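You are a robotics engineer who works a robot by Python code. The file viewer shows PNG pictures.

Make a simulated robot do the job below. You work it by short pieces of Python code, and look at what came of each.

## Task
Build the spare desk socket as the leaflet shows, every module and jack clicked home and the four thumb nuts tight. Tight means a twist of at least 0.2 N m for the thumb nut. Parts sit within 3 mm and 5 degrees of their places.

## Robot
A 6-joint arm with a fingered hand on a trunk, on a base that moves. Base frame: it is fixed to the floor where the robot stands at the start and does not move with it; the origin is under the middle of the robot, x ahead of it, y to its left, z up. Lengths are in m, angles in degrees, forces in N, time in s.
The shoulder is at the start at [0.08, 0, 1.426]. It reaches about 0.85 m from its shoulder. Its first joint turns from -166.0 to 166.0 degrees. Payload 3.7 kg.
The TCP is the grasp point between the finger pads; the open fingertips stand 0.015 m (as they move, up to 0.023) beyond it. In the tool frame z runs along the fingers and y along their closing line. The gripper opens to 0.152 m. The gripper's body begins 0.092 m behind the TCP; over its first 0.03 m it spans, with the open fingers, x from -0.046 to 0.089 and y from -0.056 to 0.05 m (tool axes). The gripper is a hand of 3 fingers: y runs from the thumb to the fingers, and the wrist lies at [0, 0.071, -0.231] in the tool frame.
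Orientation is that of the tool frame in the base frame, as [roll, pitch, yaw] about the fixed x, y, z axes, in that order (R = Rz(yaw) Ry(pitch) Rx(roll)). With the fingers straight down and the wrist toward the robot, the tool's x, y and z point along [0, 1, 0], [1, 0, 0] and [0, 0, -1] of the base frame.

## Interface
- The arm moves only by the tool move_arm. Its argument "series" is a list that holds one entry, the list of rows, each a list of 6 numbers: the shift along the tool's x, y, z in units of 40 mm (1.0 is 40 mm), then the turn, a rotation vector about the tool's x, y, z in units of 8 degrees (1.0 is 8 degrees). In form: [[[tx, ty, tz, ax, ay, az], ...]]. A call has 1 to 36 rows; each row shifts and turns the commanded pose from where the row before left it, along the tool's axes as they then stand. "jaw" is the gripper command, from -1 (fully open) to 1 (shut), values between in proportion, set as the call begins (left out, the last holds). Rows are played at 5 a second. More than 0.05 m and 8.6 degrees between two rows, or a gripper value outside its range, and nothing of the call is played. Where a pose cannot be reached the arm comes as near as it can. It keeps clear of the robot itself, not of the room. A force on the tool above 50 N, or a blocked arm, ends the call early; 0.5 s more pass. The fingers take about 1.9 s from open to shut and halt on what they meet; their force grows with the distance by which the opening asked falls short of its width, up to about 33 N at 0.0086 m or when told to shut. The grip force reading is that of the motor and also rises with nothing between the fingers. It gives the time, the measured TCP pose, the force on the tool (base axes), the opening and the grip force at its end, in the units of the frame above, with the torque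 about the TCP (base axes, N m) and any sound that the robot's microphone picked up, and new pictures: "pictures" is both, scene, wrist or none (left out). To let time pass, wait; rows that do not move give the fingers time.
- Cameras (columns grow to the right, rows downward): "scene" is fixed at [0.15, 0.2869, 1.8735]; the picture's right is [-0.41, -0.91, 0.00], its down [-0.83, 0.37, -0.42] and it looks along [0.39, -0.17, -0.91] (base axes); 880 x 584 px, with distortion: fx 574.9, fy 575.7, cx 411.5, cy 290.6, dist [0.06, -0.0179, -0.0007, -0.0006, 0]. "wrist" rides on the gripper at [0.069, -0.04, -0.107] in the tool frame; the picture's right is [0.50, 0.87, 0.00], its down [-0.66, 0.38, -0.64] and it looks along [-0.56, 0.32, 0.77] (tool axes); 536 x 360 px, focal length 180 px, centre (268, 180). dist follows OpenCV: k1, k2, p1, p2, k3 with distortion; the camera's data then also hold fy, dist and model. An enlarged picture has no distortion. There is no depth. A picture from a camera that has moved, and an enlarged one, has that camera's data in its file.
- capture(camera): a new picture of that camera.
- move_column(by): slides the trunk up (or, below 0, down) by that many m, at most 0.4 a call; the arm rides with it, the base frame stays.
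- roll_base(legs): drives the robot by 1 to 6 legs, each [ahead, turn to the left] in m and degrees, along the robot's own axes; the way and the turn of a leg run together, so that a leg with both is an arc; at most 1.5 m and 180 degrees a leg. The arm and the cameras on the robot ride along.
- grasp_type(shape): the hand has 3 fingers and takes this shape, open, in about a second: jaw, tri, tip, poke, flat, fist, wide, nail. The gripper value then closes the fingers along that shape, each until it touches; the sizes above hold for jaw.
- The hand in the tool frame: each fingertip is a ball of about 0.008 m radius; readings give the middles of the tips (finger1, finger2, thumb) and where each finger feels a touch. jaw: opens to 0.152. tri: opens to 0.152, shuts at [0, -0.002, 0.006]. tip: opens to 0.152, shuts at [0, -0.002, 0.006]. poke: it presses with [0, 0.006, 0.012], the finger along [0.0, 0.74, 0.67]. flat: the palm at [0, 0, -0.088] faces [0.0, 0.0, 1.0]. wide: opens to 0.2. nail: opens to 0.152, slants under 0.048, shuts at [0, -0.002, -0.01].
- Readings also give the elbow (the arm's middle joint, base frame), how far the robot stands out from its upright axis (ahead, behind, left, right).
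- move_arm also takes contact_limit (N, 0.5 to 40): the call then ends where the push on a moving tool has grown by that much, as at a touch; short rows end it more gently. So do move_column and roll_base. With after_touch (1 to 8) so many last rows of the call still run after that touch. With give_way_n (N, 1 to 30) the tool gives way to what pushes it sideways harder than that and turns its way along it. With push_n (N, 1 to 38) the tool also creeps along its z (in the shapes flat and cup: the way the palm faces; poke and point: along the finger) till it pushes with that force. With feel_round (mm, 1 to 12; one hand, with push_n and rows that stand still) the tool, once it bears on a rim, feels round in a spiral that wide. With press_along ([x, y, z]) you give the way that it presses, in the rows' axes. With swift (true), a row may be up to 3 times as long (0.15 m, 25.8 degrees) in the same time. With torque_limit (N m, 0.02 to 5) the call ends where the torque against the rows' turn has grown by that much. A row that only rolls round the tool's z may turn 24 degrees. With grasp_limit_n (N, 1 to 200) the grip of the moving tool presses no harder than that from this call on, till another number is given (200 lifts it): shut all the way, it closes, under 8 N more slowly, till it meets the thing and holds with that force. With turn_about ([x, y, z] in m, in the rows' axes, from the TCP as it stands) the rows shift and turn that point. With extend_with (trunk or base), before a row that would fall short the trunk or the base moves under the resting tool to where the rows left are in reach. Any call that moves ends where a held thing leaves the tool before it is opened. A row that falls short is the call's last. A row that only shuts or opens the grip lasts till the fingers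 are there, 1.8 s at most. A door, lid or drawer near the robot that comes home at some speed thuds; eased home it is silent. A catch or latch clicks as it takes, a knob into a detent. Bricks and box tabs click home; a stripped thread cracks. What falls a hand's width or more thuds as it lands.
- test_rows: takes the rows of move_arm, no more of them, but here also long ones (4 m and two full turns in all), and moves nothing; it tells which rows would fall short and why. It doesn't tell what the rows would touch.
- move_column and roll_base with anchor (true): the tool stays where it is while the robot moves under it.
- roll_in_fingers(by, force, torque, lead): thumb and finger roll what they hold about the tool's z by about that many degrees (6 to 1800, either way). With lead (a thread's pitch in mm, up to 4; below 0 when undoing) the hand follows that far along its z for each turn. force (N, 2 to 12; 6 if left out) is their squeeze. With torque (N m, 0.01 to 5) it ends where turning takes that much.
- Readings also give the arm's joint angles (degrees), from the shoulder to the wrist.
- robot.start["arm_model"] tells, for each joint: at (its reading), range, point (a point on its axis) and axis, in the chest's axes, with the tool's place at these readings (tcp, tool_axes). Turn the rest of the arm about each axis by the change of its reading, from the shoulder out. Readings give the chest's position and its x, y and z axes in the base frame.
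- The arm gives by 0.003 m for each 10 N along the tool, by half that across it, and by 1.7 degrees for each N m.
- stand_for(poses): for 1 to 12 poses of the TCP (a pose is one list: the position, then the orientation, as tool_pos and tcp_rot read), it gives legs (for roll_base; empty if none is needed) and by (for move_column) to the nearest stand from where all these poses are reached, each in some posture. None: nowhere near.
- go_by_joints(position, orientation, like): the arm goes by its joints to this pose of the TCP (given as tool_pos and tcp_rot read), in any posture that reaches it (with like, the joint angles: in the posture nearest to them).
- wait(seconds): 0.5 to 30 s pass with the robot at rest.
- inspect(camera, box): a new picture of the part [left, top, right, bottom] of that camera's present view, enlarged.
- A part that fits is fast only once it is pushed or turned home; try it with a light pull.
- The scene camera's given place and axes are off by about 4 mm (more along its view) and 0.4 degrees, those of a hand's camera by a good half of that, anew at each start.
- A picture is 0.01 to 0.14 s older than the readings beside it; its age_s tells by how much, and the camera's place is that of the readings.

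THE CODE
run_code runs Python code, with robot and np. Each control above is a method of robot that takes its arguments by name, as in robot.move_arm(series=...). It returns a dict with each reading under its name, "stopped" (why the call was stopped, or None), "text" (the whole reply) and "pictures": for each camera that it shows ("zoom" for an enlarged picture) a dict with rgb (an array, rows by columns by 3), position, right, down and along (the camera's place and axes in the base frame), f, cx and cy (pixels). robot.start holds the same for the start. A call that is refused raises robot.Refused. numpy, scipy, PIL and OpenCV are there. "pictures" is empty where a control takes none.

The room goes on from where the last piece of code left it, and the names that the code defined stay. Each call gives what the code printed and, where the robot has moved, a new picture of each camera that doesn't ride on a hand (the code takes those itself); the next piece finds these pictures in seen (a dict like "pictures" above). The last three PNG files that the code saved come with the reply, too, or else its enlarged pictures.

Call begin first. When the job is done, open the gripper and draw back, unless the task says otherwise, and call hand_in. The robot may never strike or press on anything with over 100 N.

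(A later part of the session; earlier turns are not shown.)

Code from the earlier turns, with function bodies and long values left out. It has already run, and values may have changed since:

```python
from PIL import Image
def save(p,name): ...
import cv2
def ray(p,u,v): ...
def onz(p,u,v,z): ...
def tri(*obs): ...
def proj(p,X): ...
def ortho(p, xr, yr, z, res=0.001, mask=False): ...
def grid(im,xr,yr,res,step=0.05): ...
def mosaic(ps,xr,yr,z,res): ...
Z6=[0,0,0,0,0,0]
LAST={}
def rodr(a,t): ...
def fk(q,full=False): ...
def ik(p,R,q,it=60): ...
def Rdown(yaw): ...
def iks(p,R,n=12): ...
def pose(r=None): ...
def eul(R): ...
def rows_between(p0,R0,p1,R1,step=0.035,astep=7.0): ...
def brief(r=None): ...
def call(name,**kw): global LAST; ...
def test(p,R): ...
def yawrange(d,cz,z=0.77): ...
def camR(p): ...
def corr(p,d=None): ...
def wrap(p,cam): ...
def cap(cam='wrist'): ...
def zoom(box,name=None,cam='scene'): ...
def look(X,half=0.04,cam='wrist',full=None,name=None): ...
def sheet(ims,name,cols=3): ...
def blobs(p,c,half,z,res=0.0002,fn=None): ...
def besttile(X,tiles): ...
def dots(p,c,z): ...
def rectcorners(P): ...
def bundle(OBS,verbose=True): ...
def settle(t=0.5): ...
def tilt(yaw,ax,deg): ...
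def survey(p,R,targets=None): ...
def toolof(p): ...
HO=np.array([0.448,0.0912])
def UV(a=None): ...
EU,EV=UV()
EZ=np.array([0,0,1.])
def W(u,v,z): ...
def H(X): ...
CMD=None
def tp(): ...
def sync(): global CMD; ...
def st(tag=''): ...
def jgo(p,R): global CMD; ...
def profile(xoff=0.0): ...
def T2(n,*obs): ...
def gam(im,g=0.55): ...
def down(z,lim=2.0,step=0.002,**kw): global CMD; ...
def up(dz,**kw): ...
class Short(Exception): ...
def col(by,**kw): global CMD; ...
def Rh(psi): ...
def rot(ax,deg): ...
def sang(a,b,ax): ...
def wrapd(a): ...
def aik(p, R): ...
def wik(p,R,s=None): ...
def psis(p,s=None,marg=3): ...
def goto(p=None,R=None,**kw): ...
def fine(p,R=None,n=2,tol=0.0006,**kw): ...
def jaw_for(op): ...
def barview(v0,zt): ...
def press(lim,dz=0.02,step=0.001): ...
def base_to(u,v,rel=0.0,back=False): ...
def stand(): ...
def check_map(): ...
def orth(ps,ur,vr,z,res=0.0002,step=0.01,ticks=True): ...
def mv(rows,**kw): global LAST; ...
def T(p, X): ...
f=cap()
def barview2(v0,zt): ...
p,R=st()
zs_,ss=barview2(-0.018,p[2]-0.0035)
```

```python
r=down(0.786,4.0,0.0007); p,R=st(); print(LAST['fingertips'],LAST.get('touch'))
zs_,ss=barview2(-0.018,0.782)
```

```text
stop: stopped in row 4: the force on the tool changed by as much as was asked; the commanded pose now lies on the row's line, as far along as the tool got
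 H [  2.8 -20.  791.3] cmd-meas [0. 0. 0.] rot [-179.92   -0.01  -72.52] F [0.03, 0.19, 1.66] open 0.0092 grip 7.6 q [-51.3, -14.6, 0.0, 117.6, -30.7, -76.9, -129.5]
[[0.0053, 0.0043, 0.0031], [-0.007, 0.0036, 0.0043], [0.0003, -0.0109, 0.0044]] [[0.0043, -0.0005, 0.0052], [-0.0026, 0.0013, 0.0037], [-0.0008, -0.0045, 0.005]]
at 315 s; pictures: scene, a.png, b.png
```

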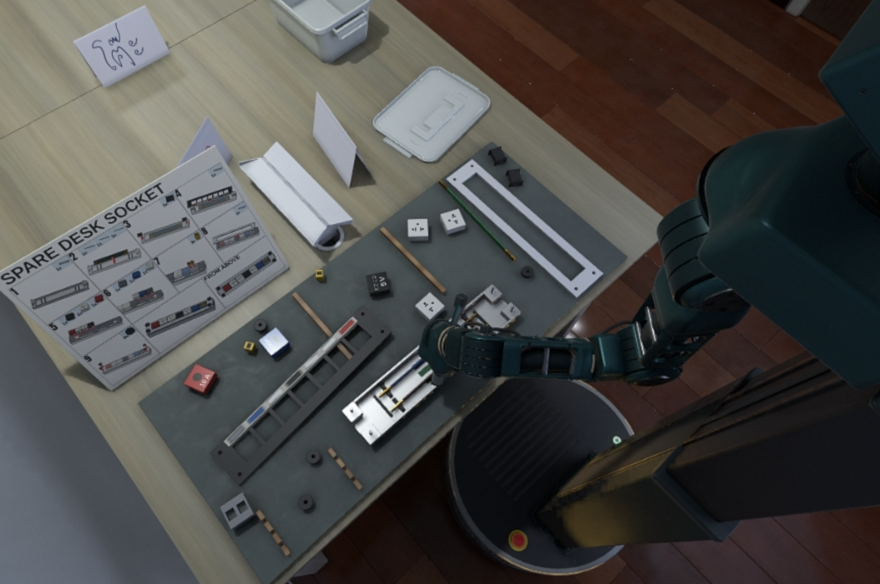

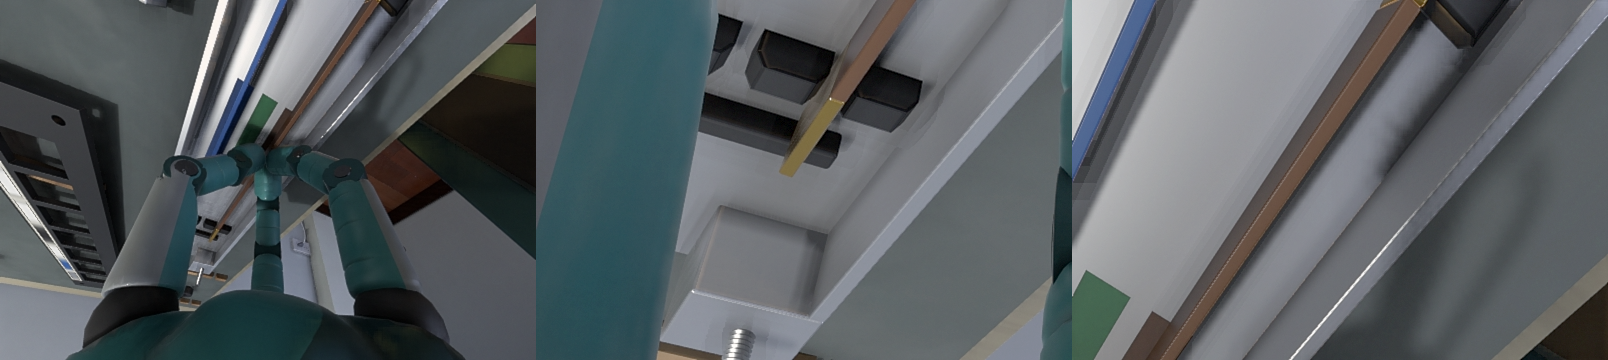

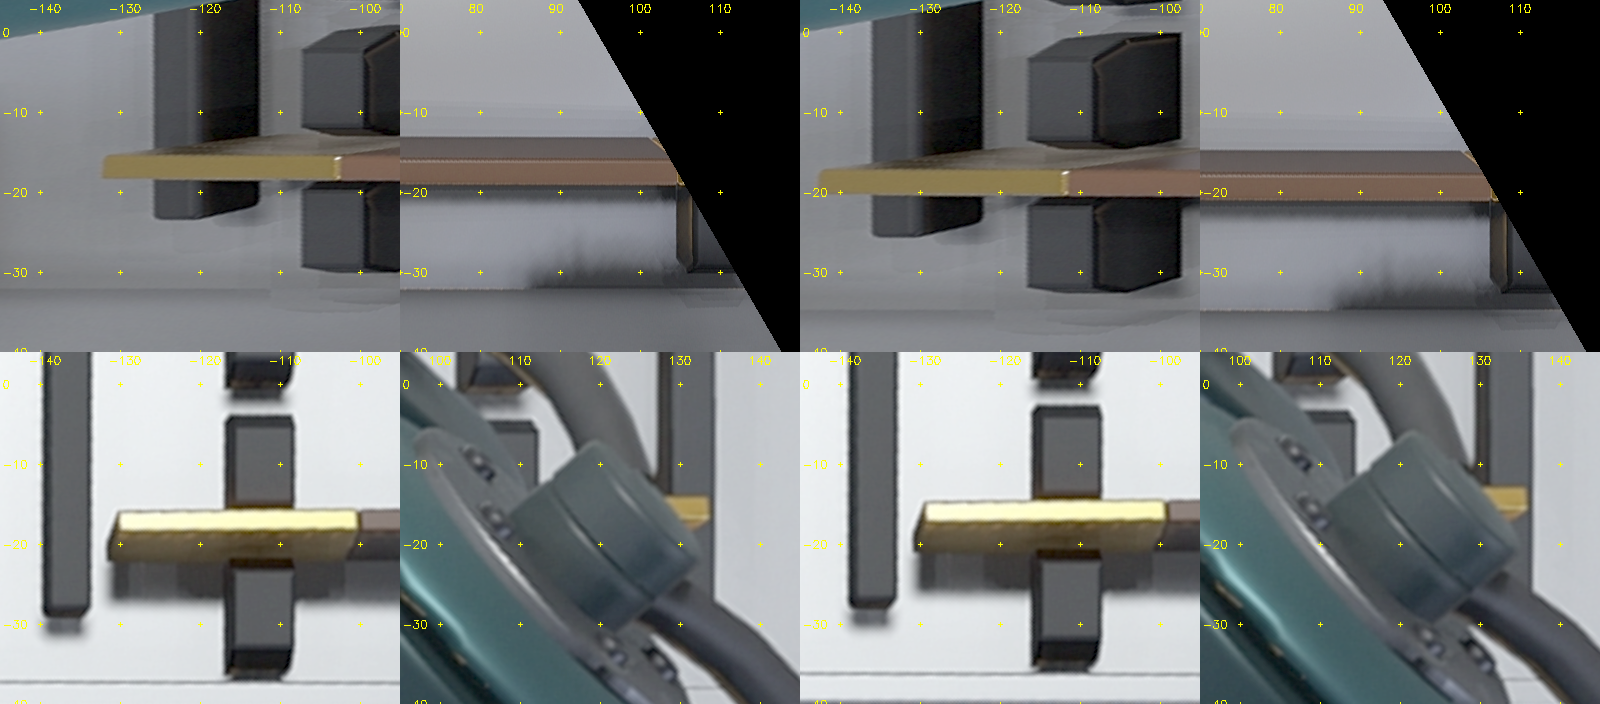

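```python
up(0.001)
goto(CMD[0]-EU*0.0016-EV*0.0004,tail=1)
r=down(0.784,2.5,0.0007); p,R=st(); print(LAST['fingertips'],LAST.get('touch'))
zs_,ss=barview2(-0.018,0.782)
```

```text
stop: stopped in row 8: the force on the tool changed by as much as was asked; the commanded pose now lies on the row's line, as far along as the tool got
 H [  1.9 -20.2 787.1] cmd-meas [0. 0. 0.] rot [-179.94   -0.08  -72.62] F [-0.18, -0.26, 0.88] open 0.0092 grip 8.1 q [-51.6, -14.5, 0.0, 116.9, -30.9, -76.6, -128.9]
[[0.0071, 0.0039, 0.0034], [-0.007, 0.0036, 0.0043], [0.0003, -0.0109, 0.0044]] [[0.0038, 0.0001, 0.0051], [-0.003, 0.0011, 0.0039], [0.0007, -0.0053, 0.0055]]
at 319 s; pictures: scene, a.png, b.png
```

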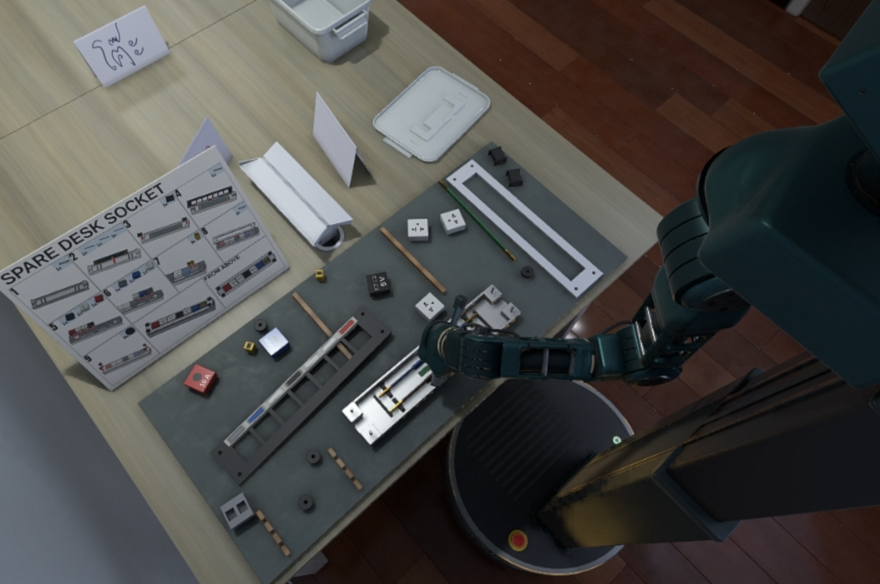

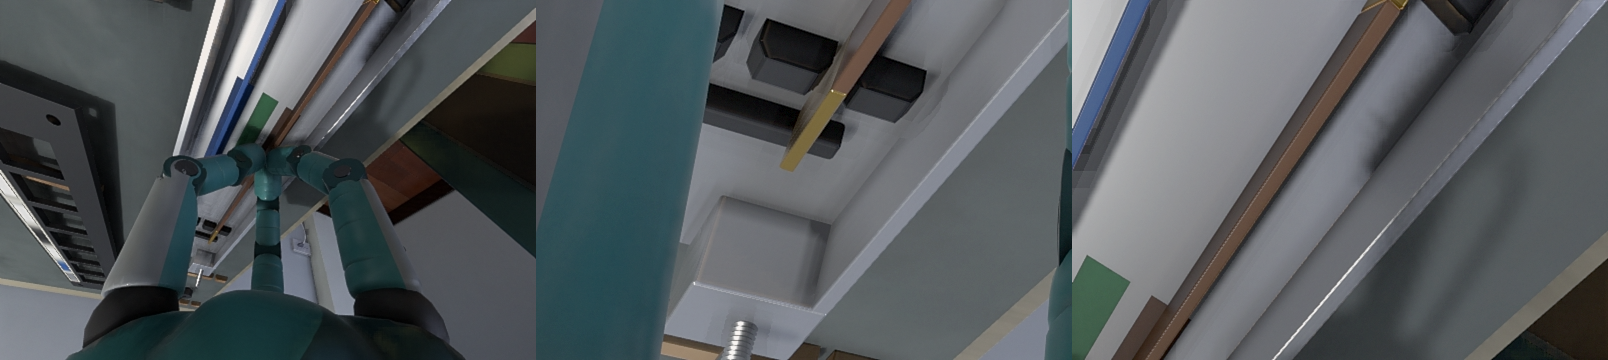

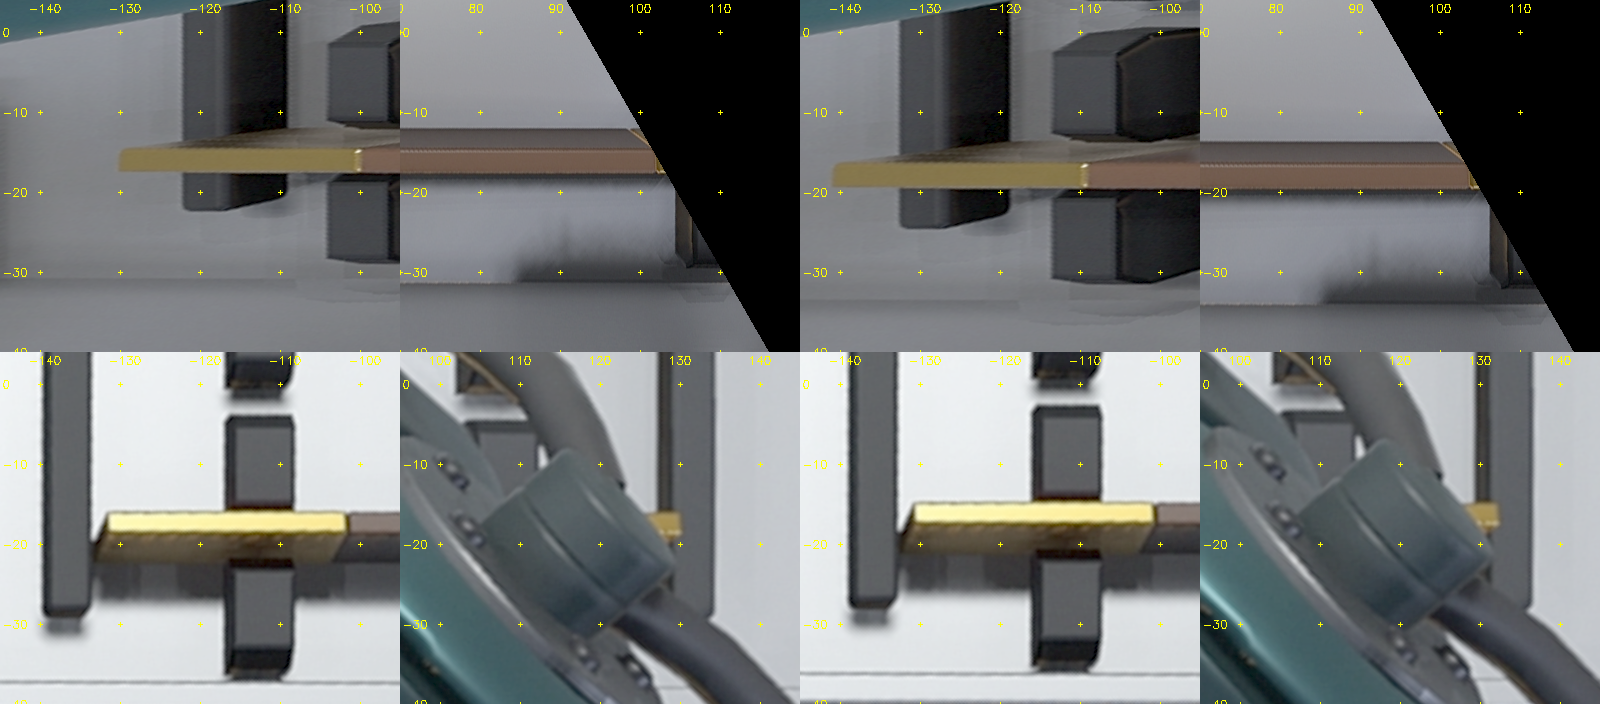

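```python
mv([Z6]*2,jaw=1,grasp_limit_n=2)
mv([Z6]*3,jaw=jaw_for(0.010)); print(LAST['fingertips'],LAST['ft_force'])
goto(CMD[0]+[0,0,0.02],step=0.002)
goto(W(0.0,-0.02,0.86),Rh(0))
goto(W(0.27,0.15,0.87),Rh(-90),jaw=-1); settle(); st()
f=cap(); zs_=[look(W(u,v,0.772),0.05,full=f) for u,v in ((0.285,0.08),(0.28,0.2),(0.305,0.3))]
s=look(W(0,0,0.78),0.1,cam='scene')
Image.fromarray(gam(orth(s,(-0.15,0.15),(-0.05,0.05),0.782,0.00025),0.7)).save('a.png')
Image.fromarray(np.hstack([gam(orth([f]+zs_,(0.20,0.36),(0.0,0.33),z,0.0004),0.7) for z in (0.774,0.786)])).save('b.png'); print(H(f['position']))
```

```text
[[0.0099, 0.007, 0.0058], [-0.0097, 0.0055, 0.0046], [-0.0004, -0.0121, 0.0061]] [3.9, 0.7, 1.9]
 H [271.3 148.3 871.4] cmd-meas [-1.3  1.7 -1.4] rot [ 179.96    0.54 -162.91] F [-0.3, -0.32, -0.32] open 0.1509 grip 0.0 q [4.8, 15.5, 0.0, 101.4, -41.8, -106.7, -111.4]
[0.31014696 0.07803391 0.97704539]
at 327 s; pictures: scene, a.png, b.png
```

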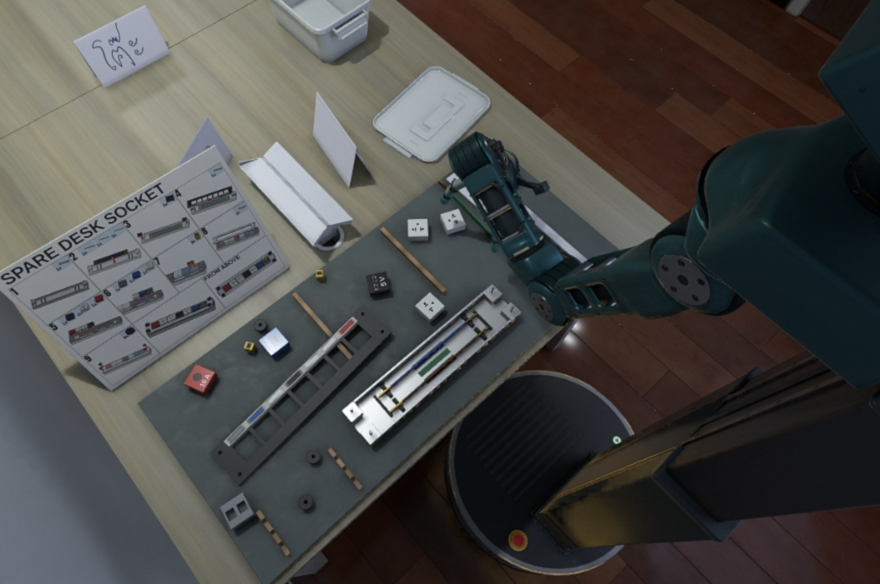

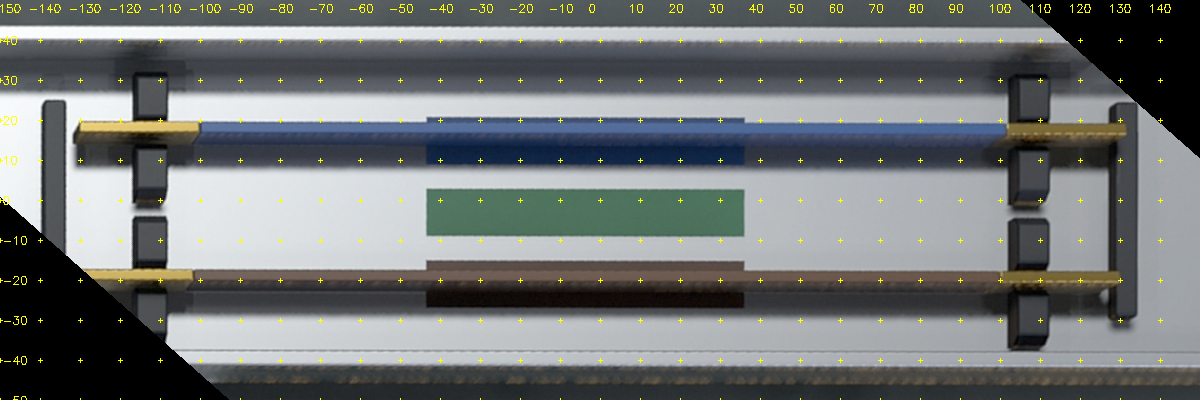

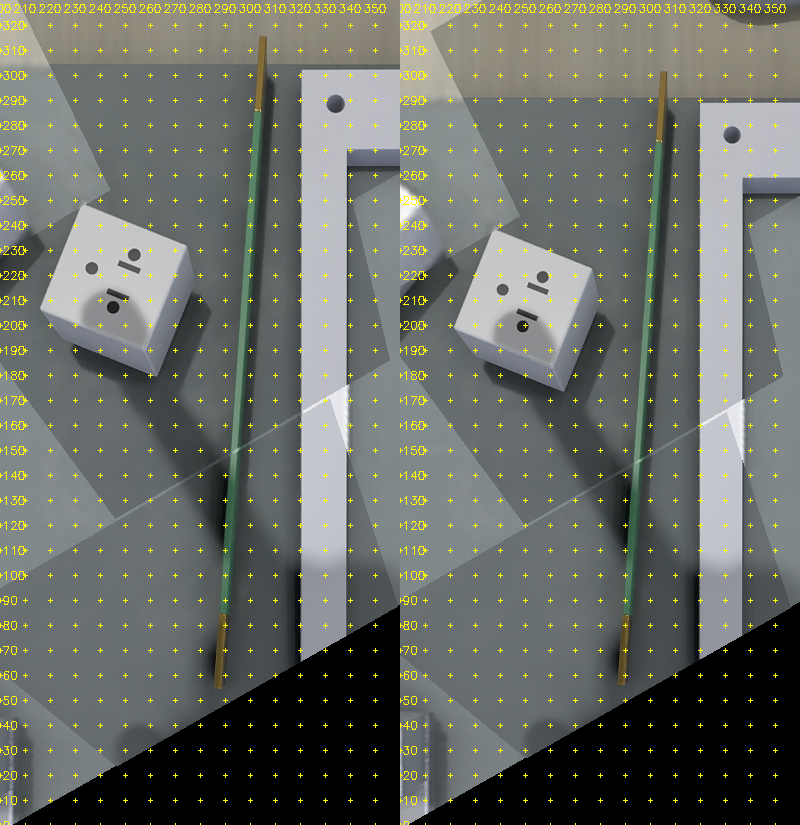

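```python
for cz in (1.35,1.365,1.38,1.395):
    s=stand()[:3]+(cz,)
    print(cz,[round(wik(W(0.297,0.167,z),Rh(-154),s)[1]) for z in (0.776,0.80,0.83)],[round(wik(W(-0.018,0,z),Rh(-60),s)[1]) for z in (0.79,0.81,0.83)])
```

```text
1.35 [3, -3, -9] [4, 0, -3]
1.365 [8, 1, -6] [6, 3, -1]
1.38 [13, 5, -3] [9, 5, 2]
1.395 [-3, 10, 1] [11, 8, 4]
at 327 s; pictures: none, as the robot has not moved
```

```python
col(1.382-LAST['chest position'][2])
goto(W(0.2973,0.167,0.83),Rh(-130),jaw=jaw_for(0.018))
goto(W(0.2973,0.167,0.812),Rh(-153.96))
fine(W(0.2973,0.167,0.806),Rh(-153.96)); p,R=st()
f=cap(); zs_=[look(W(u,v,0.772),0.035,full=f) for u,v in ((0.29,0.09),(0.285,0.18),(0.303,0.29))]
sheet([f]+zs_[1:2],'a.png',2)
Image.fromarray(np.ascontiguousarray(gam(orth([f]+zs_,(0.24,0.34),(0.04,0.33),0.7745,0.0003),0.7))).save('b.png');print(H(f['position']))
```

```text
chest [0.2045, -0.156, 1.3844]
 H [296.1 167.8 805.7] cmd-meas [0. 0. 0.] rot [-179.85   -0.11  133.6 ] F [-0.44, -0.35, 0.21] open 0.0179 grip 0.0 q [11.7, 33.5, 0.0, 46.1, -25.4, -111.0, -41.2]
[0.25142697 0.10254485 0.91224022]
at 335 s; pictures: scene, a.png, b.png
```

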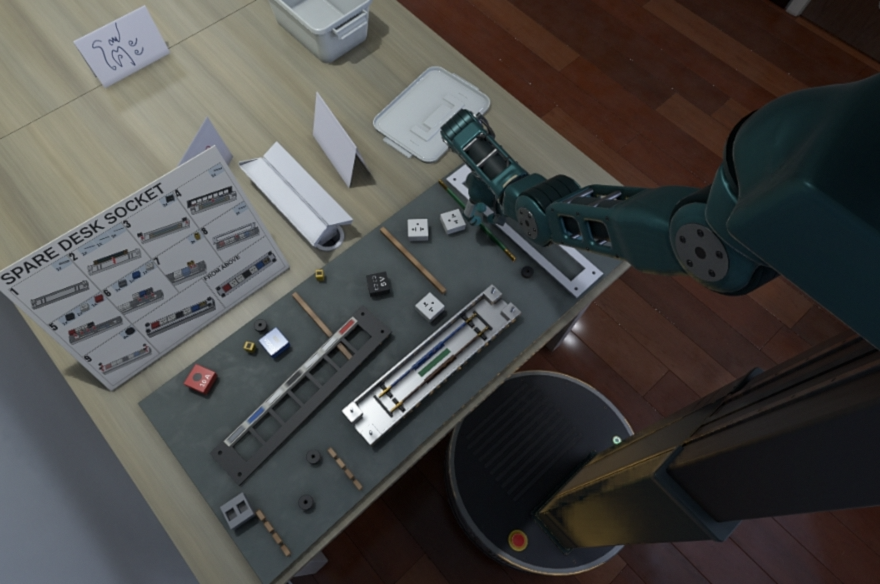

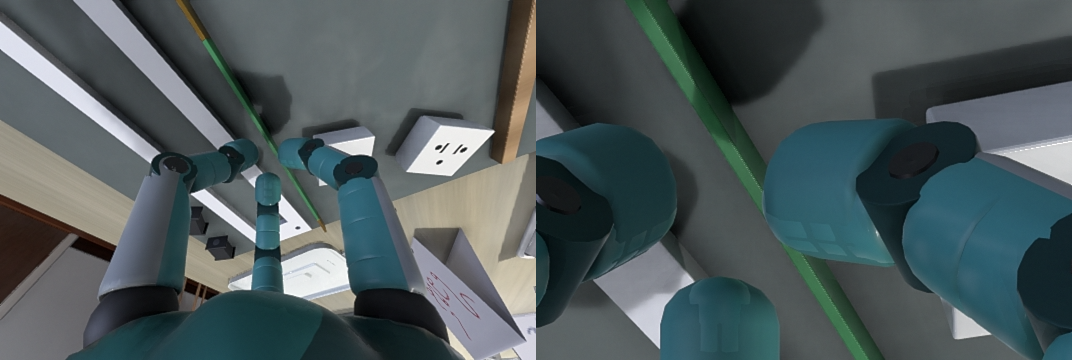

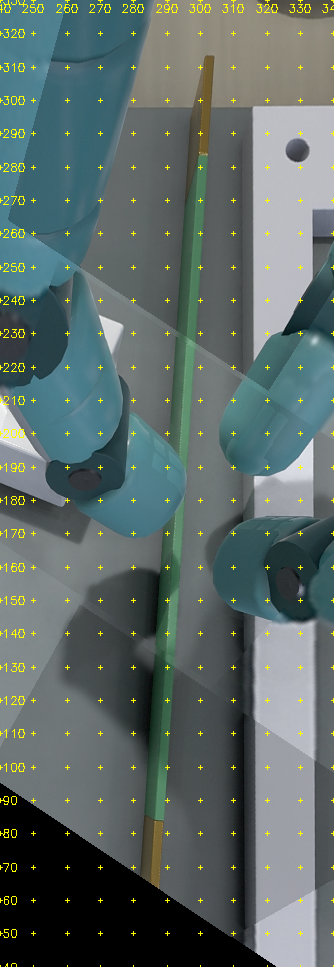

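```python
goto(CMD[0]-EV*0.001-EU*0.0003+[0,0,-0.0285],step=0.002,contact_limit=1.5); settle(); st(); print(LAST.get('touch'))
mv([Z6]*2,jaw=jaw_for(0.012),grasp_limit_n=10)
r=mv([Z6]*4,jaw=1,grasp_limit_n=10); settle(); p,R=st(); print(LAST['fingertips'],LAST.get('touch'))
up(0.03,step=0.005); settle(1.0); p,R=st(); print(LAST.get('touch'))
f=cap(); zs_=[look(W(u,v,p[2]-0.004),0.035,full=f) for u,v in ((0.29,0.10),(0.285,0.18),(0.303,0.29))]
sheet([f]+zs_[1:2],'a.png',2)
Image.fromarray(np.ascontiguousarray(gam(orth([f]+zs_,(0.24,0.34),(0.04,0.33),p[2]-0.003,0.0003),0.7))).save('b.png')
```

```text
H [296.4 167.1 776.4] cmd-meas [-0.6 -0.3  0.8] rot [180.    -0.1  133.59] F [-0.41, 0.34, 0.0] open 0.0179 grip 0.1 q [11.7, 37.7, 0.0, 31.3, -24.1, -101.4, -36.6]
None
 H [296.4 167.1 776.2] cmd-meas [-0.6 -0.3  1. ] rot [-180.     -0.1   133.59] F [-0.25, 0.17, 0.23] open 0.0019 grip 10.4 q [11.7, 37.7, 0.0, 31.3, -24.1, -101.3, -36.6]
[[0.0101, 0.0057, 0.0057], [-0.0057, 0.0034, 0.0067], [0.0, -0.0071, 0.0058]] [[0.0052, 0.003, 0.006], [-0.0011, 0.0027, 0.0068], None]
 H [297.  167.1 808.6] cmd-meas [-1.2 -0.3 -1.5] rot [-179.95   -0.19  133.45] F [-0.02, -0.2, -0.58] open 0.0019 grip 10.3 q [11.7, 33.2, 0.0, 47.3, -25.5, -111.8, -41.6]
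[[0.0051, 0.0026, 0.0063], [-0.0021, 0.0023, 0.0068], None]
at 344 s; pictures: scene, a.png, b.png
```

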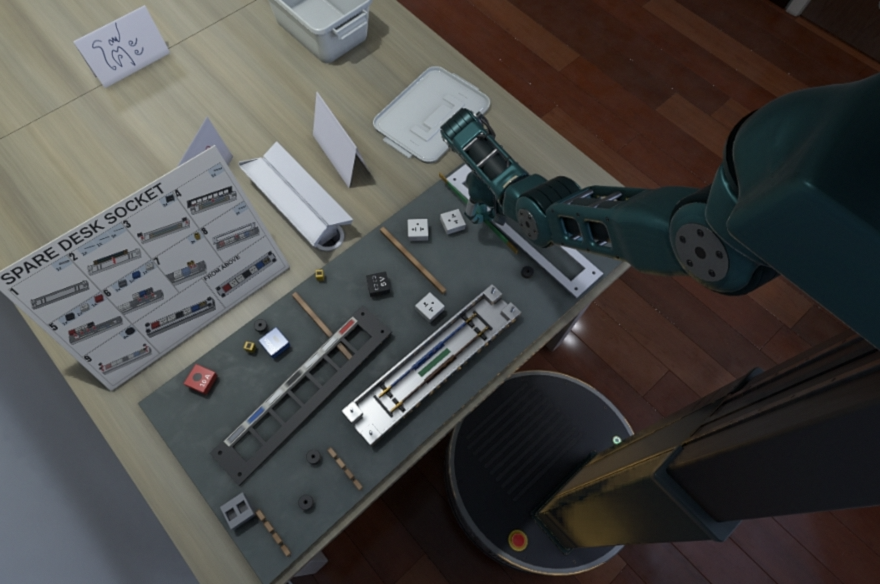

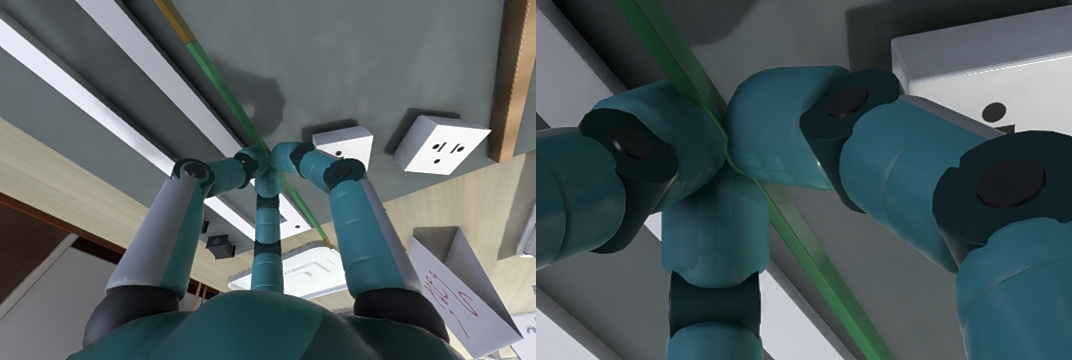

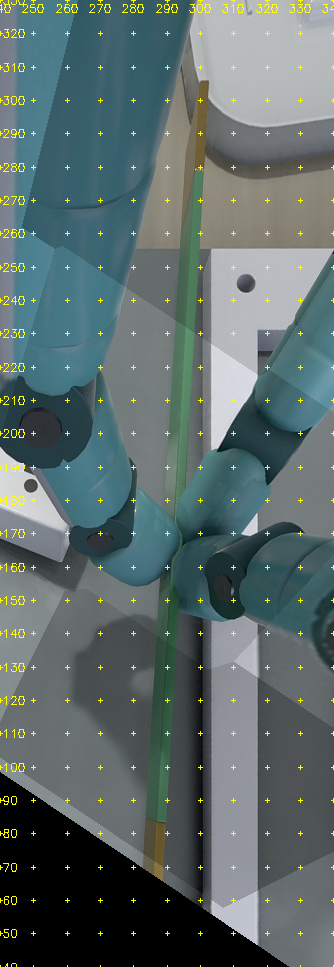

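```python
goto(W(0.29,0.16,0.82),Rh(-140),step=0.02,astep=4)
goto(W(0.24,0.12,0.84),Rh(-110),step=0.02,astep=4)
goto(W(0.016,0.003,0.838),Rh(-60),step=0.02,astep=4)
fine(W(0.016,0.003,0.81),Rh(-60),step=0.01); p,R=st(); print(LAST.get('touch'))
zs_,ss=barview2(0.0,p[2]-0.003)
```

```text
H [ 14.6   4.1 810.9] cmd-meas [0. 0. 0.] rot [-179.76    0.14 -132.63] F [-0.11, -0.25, -0.55] open 0.0019 grip 10.1 q [-48.5, -2.1, 0.0, 99.7, -40.1, -107.2, -81.2]
[[0.005, 0.003, 0.0062], None, None]
at 353 s; pictures: scene, a.png, b.png
```

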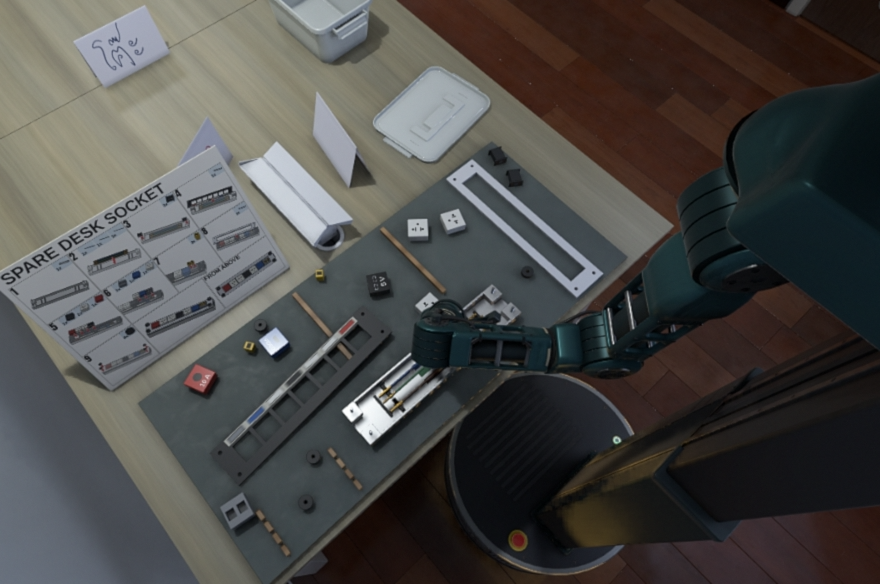

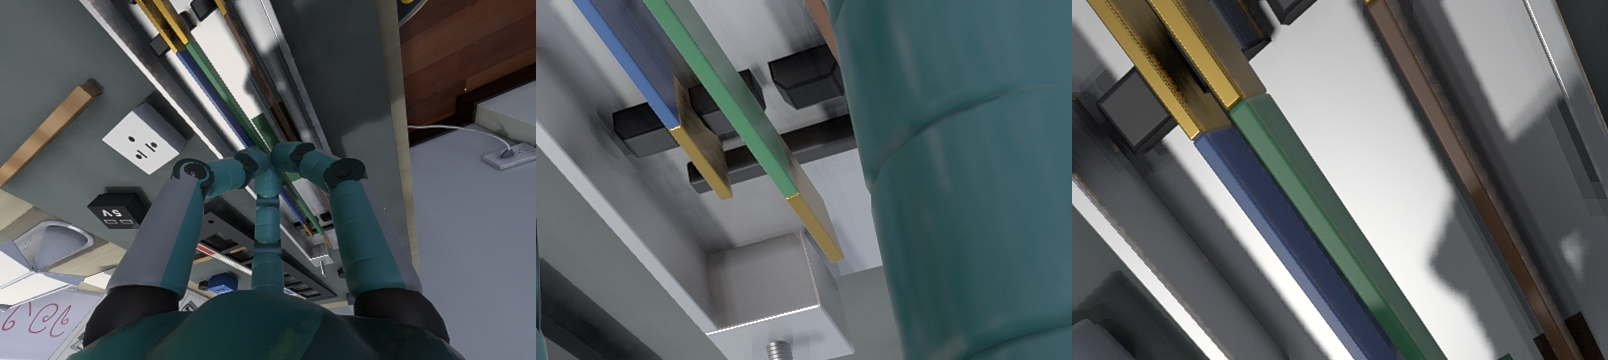

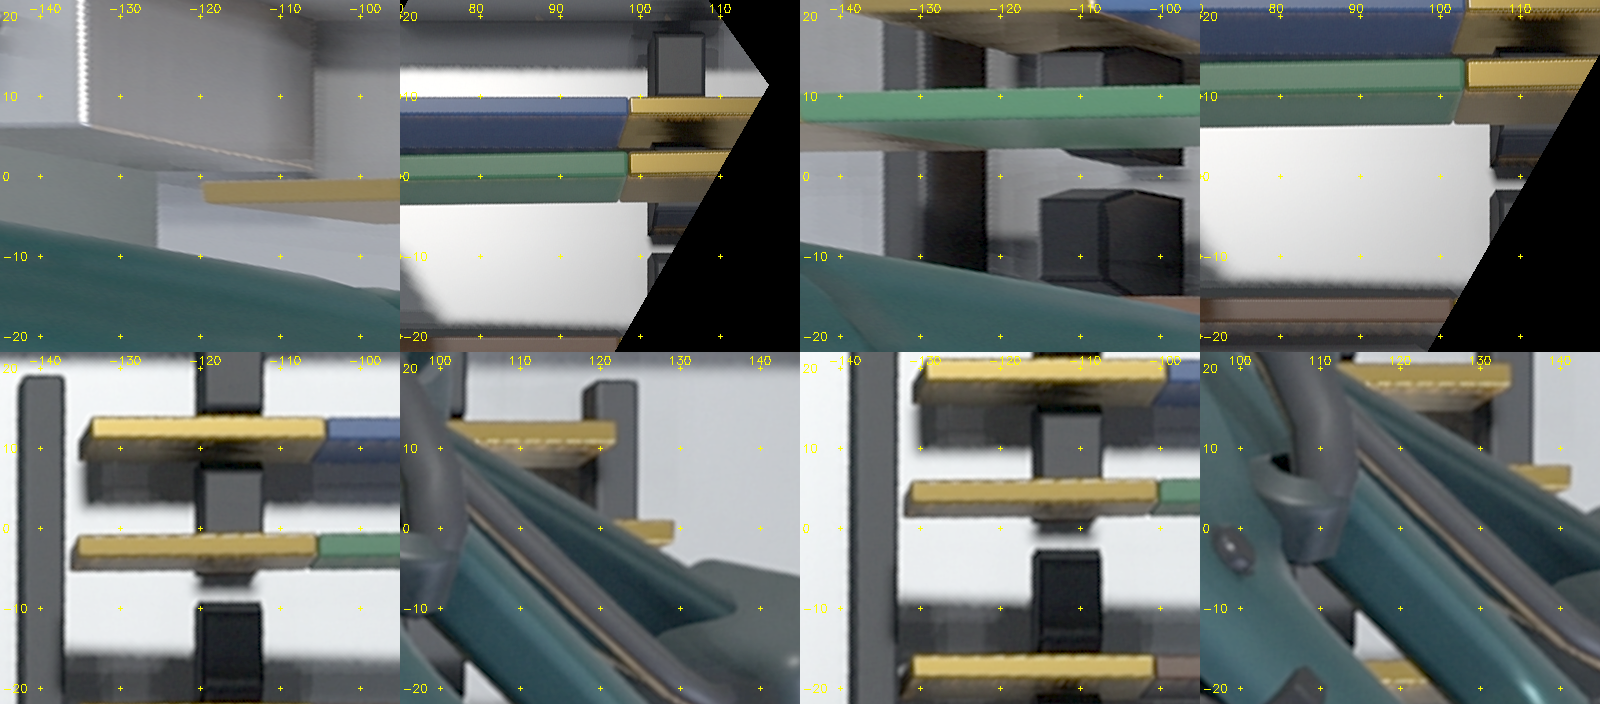

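```python
goto(CMD[0]+EU*0.0024)
r=down(0.788,2.0,0.001); p,R=st(); print(LAST['fingertips'],LAST.get('touch'))
zs_,ss=barview2(0.0,0.782)
```

```text
stop: stopped in row 23: the force on the tool changed by as much as was asked; the commanded pose now lies on the row's line, as far along as the tool got
 H [ 16.8   3.  789.8] cmd-meas [0. 0. 0.] rot [-179.74    0.19 -132.75] F [0.55, 0.13, 0.06] open 0.0018 grip 10.1 q [-48.1, -2.4, 0.0, 95.8, -39.4, -103.7, -78.6]
[[0.0101, 0.0057, 0.0057], [-0.0063, 0.003, 0.0059], [0.0, -0.0071, 0.0058]] [[0.0057, 0.0027, 0.007], None, None]
at 359 s; pictures: scene, a.png, b.png
```

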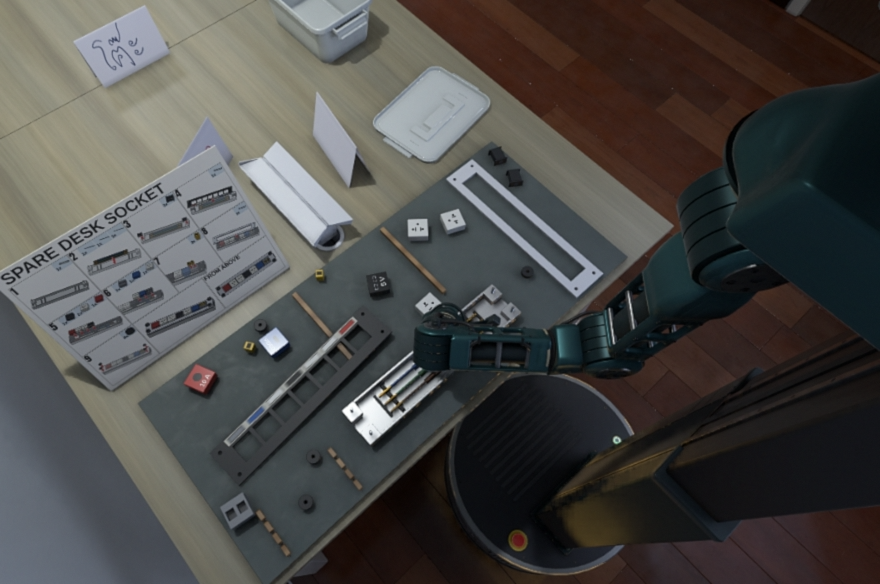

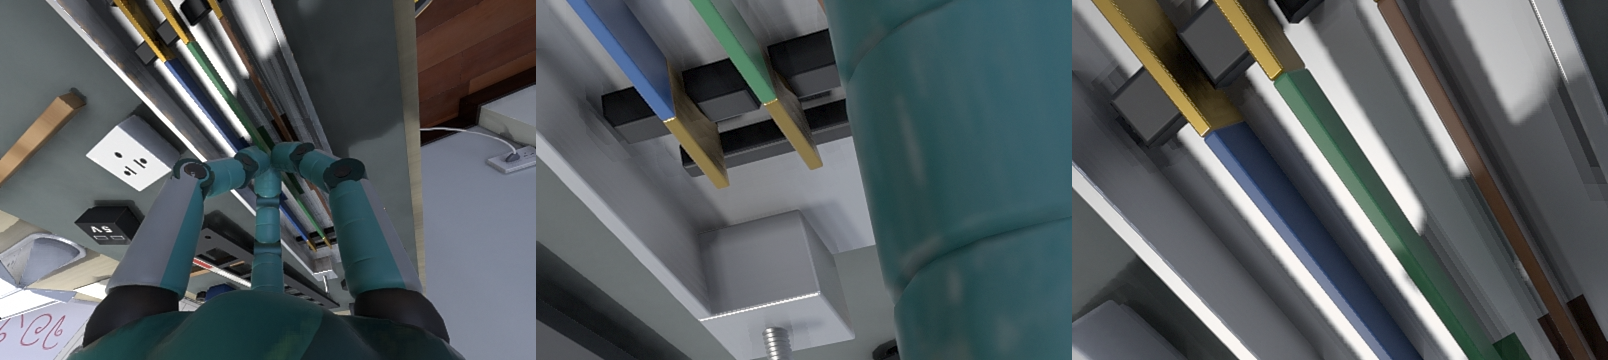

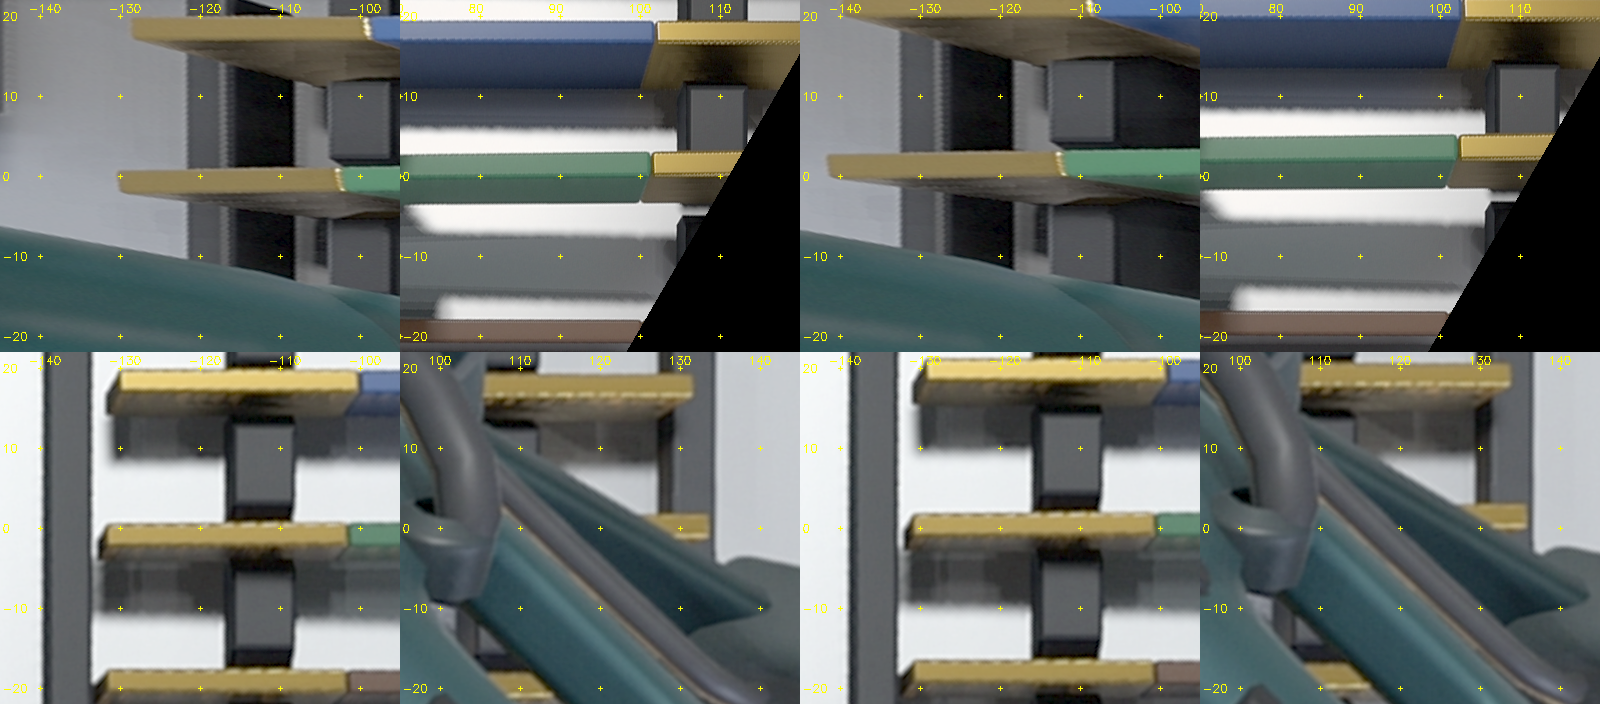

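```python
mv([Z6]*2,jaw=1,grasp_limit_n=2)
mv([Z6]*4,jaw=jaw_for(0.008)); print(LAST['fingertips'],LAST['ft_force'])
goto(CMD[0]+[0,0,0.025],step=0.002)
if LAST['stopped']: up(0.02,step=0.004)
goto(W(0.05,0.0,0.86),Rh(-30))
goto(W(0.36,0.18,0.88),Rh(-70),jaw=-1); settle(); st()
s=cap('scene');ss=[look(W(u,0,0.78),0.05,cam='scene',full=s) for u in (-0.12,0,0.12)]
Image.fromarray(gam(orth(ss,(-0.15,0.15),(-0.05,0.05),0.782,0.0002),0.7)).save('a.png')
f=cap(); G=[look(W(0.452,0.272,0.772),0.035,full=f),look(W(0.44,0.203,0.772),0.035,full=f)]
sheet([f]+[gam(g['rgb']) for g in G if g],'b.png',3)
```

```text
[[0.0111, 0.006, 0.006], [-0.0107, 0.0064, 0.0054], [-0.0005, -0.012, 0.0056]] [-0.7, 0.7, 0.7]
 H [358.6 181.8 877.2] cmd-meas [ 1.4 -1.8  2.8] rot [ 179.91    0.03 -142.4 ] F [-0.16, -0.38, -0.04] open 0.1518 grip 0.1 q [17.5, 18.8, 0.0, 86.9, -30.8, -79.8, -130.1]
at 370 s; pictures: scene, a.png, b.png
```

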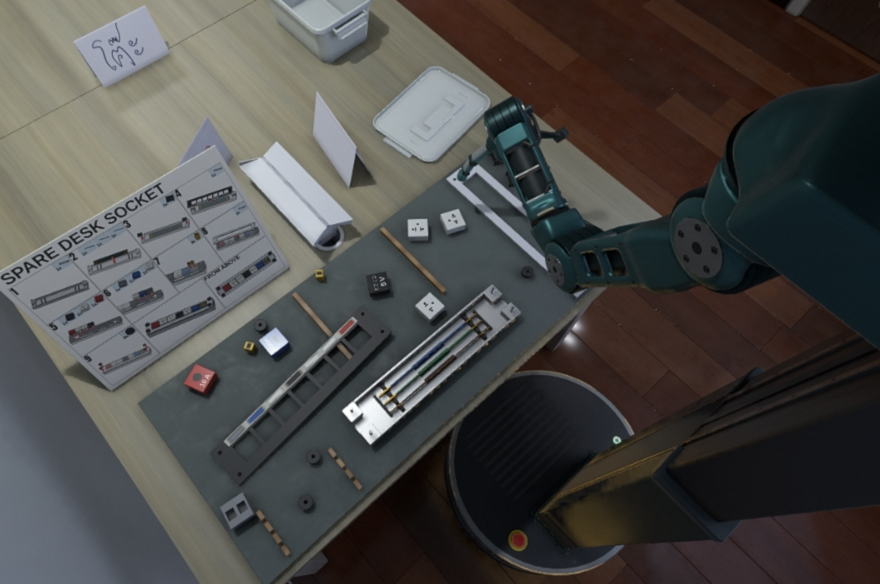

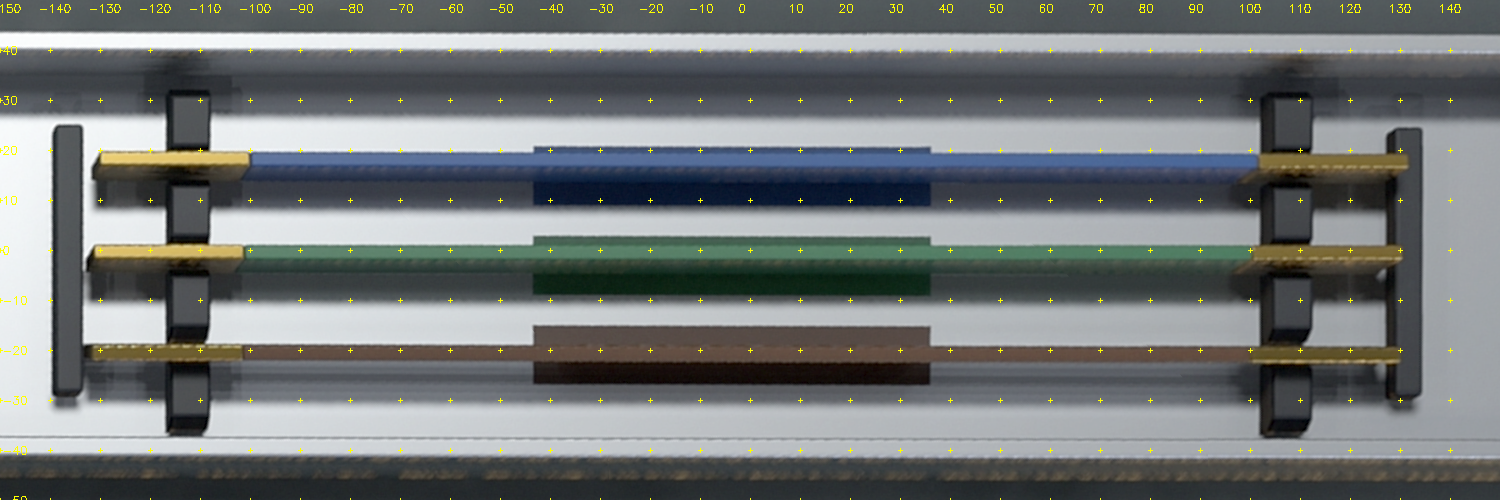

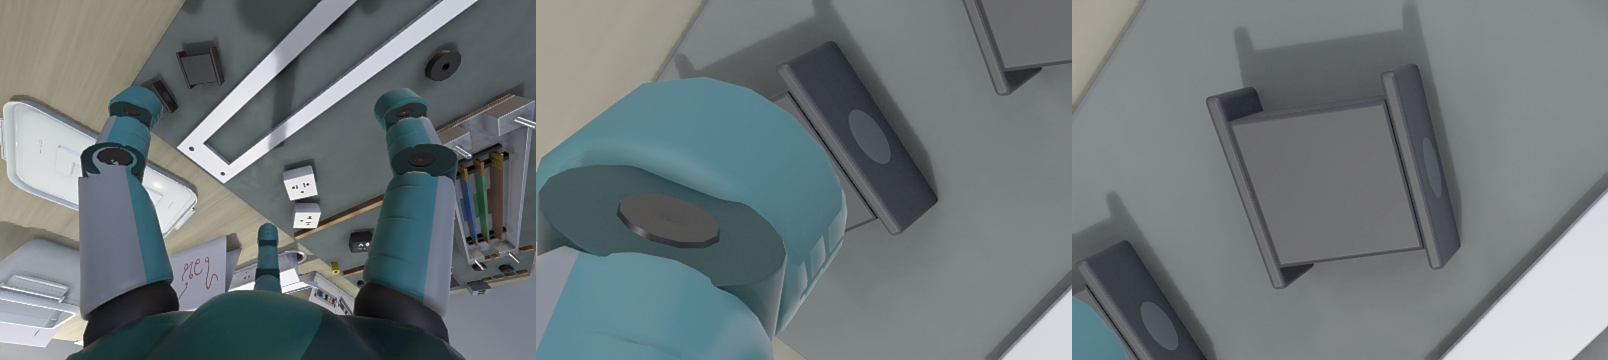

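```python
col(1.31-LAST['chest position'][2])
goto(W(0.43,0.20,0.85),Rh(-100)); settle(); st()
f=cap(); G2=[look(W(0.452,0.272,0.772),0.035,full=f),look(W(0.44,0.203,0.772),0.035,full=f)]
goto(W(0.43,0.26,0.84),Rh(-50)); settle(); st()
f=cap(); G3=[look(W(0.452,0.272,0.772),0.035,full=f),look(W(0.44,0.203,0.772),0.035,full=f)]
sheet([gam(g['rgb']) for g in G2+G3 if g],'b.png',2)
```

```text
chest [0.2049, -0.1557, 1.3093]
 H [428.6 200.6 848.4] cmd-meas [ 1.4 -0.6  1.6] rot [ 179.93    0.11 -172.58] F [-0.05, 0.31, 0.32] open 0.1518 grip 0.0 q [23.2, 33.6, 0.0, 72.0, -38.7, -93.2, -110.6]
 H [431.2 259.8 837.2] cmd-meas [-1.2  0.2  2.8] rot [-179.93    0.07 -122.54] F [0.09, -0.11, -0.43] open 0.1518 grip 0.0 q [24.9, 34.9, 0.0, 67.0, -16.9, -65.3, -153.7]
at 377 s; pictures: scene, b.png
```

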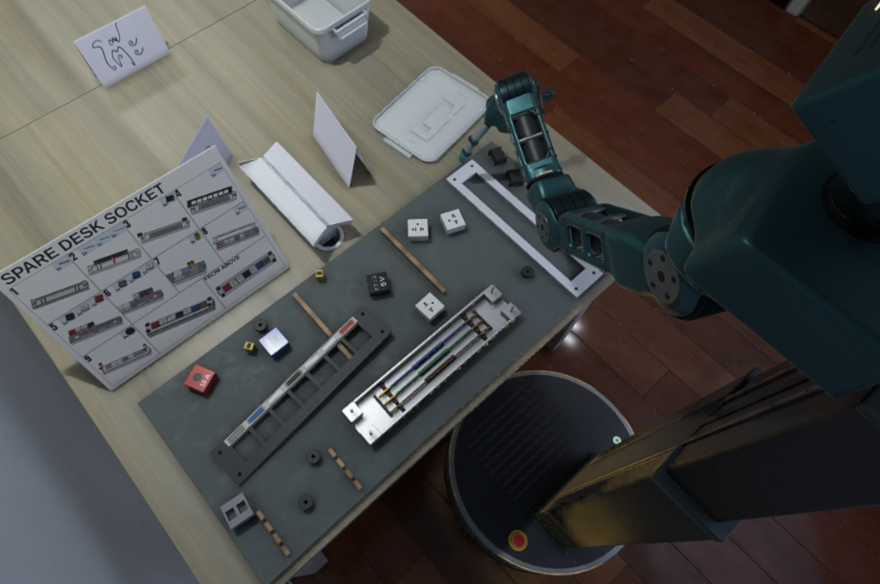

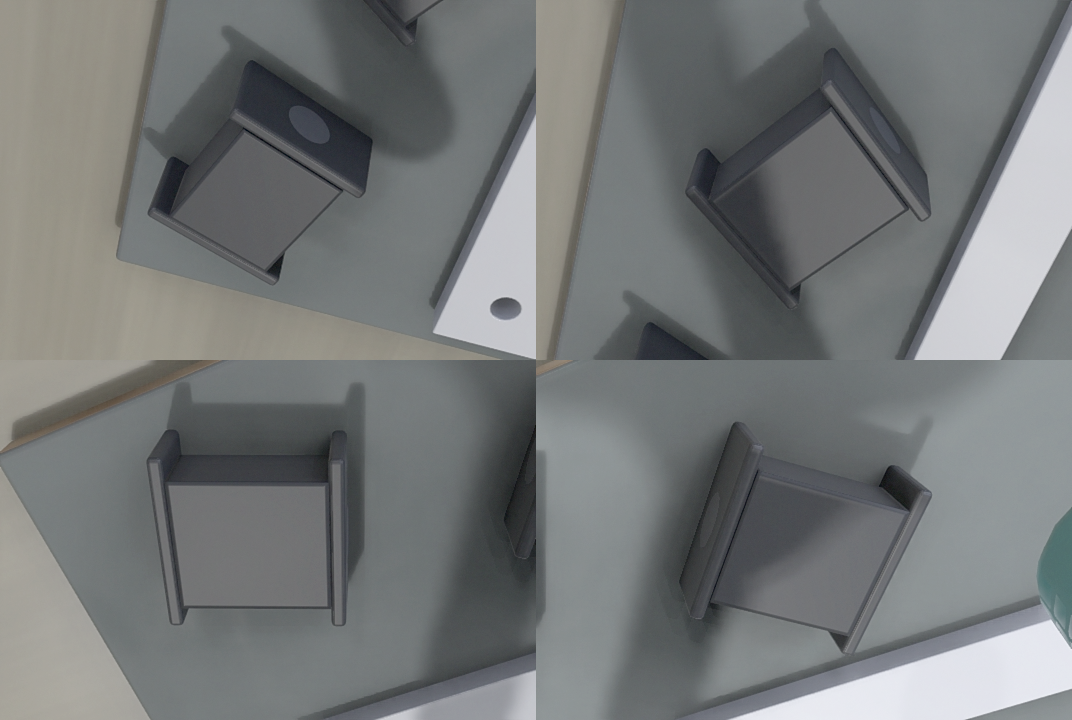

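```python
T2('g1 body corner',(G2[0],244,131),(G3[0],327,124))
T2('g1 body corner2',(G2[0],342,189),(G3[0],328,247))
T2('g1 flange bottom',(G2[0],251,62),(G3[0],341,71))
T2('g2 body corner',(G2[1],297,110),(G3[1],373,152))
T2('g2 body corner2',(G2[1],371,208),(G3[1],310,274))
ims=[]
for z in (0.780,):
    for g in (G2,G3):
        ims+=[gam(orth(g[0],(0.42,0.49),(0.235,0.305),z,0.00014)),gam(orth(g[1],(0.405,0.475),(0.17,0.24),z,0.00014))]
sheet(ims,'a.png',2)
```

```text
g1 body corner [459.4 256.7 778.6] [0.0005, 0.0005]
g1 body corner2 [437.  265.2 777.1] [0.0003, 0.0003]
g1 flange bottom [462.2 253.5 758.9] [0.0006, 0.0006]
g2 body corner [440.3 185.7 778.8] [0.0008, 0.0008]
g2 body corner2 [420.5 199.  777.6] [0.0004, 0.0004]
at 377 s; pictures: a.png
```

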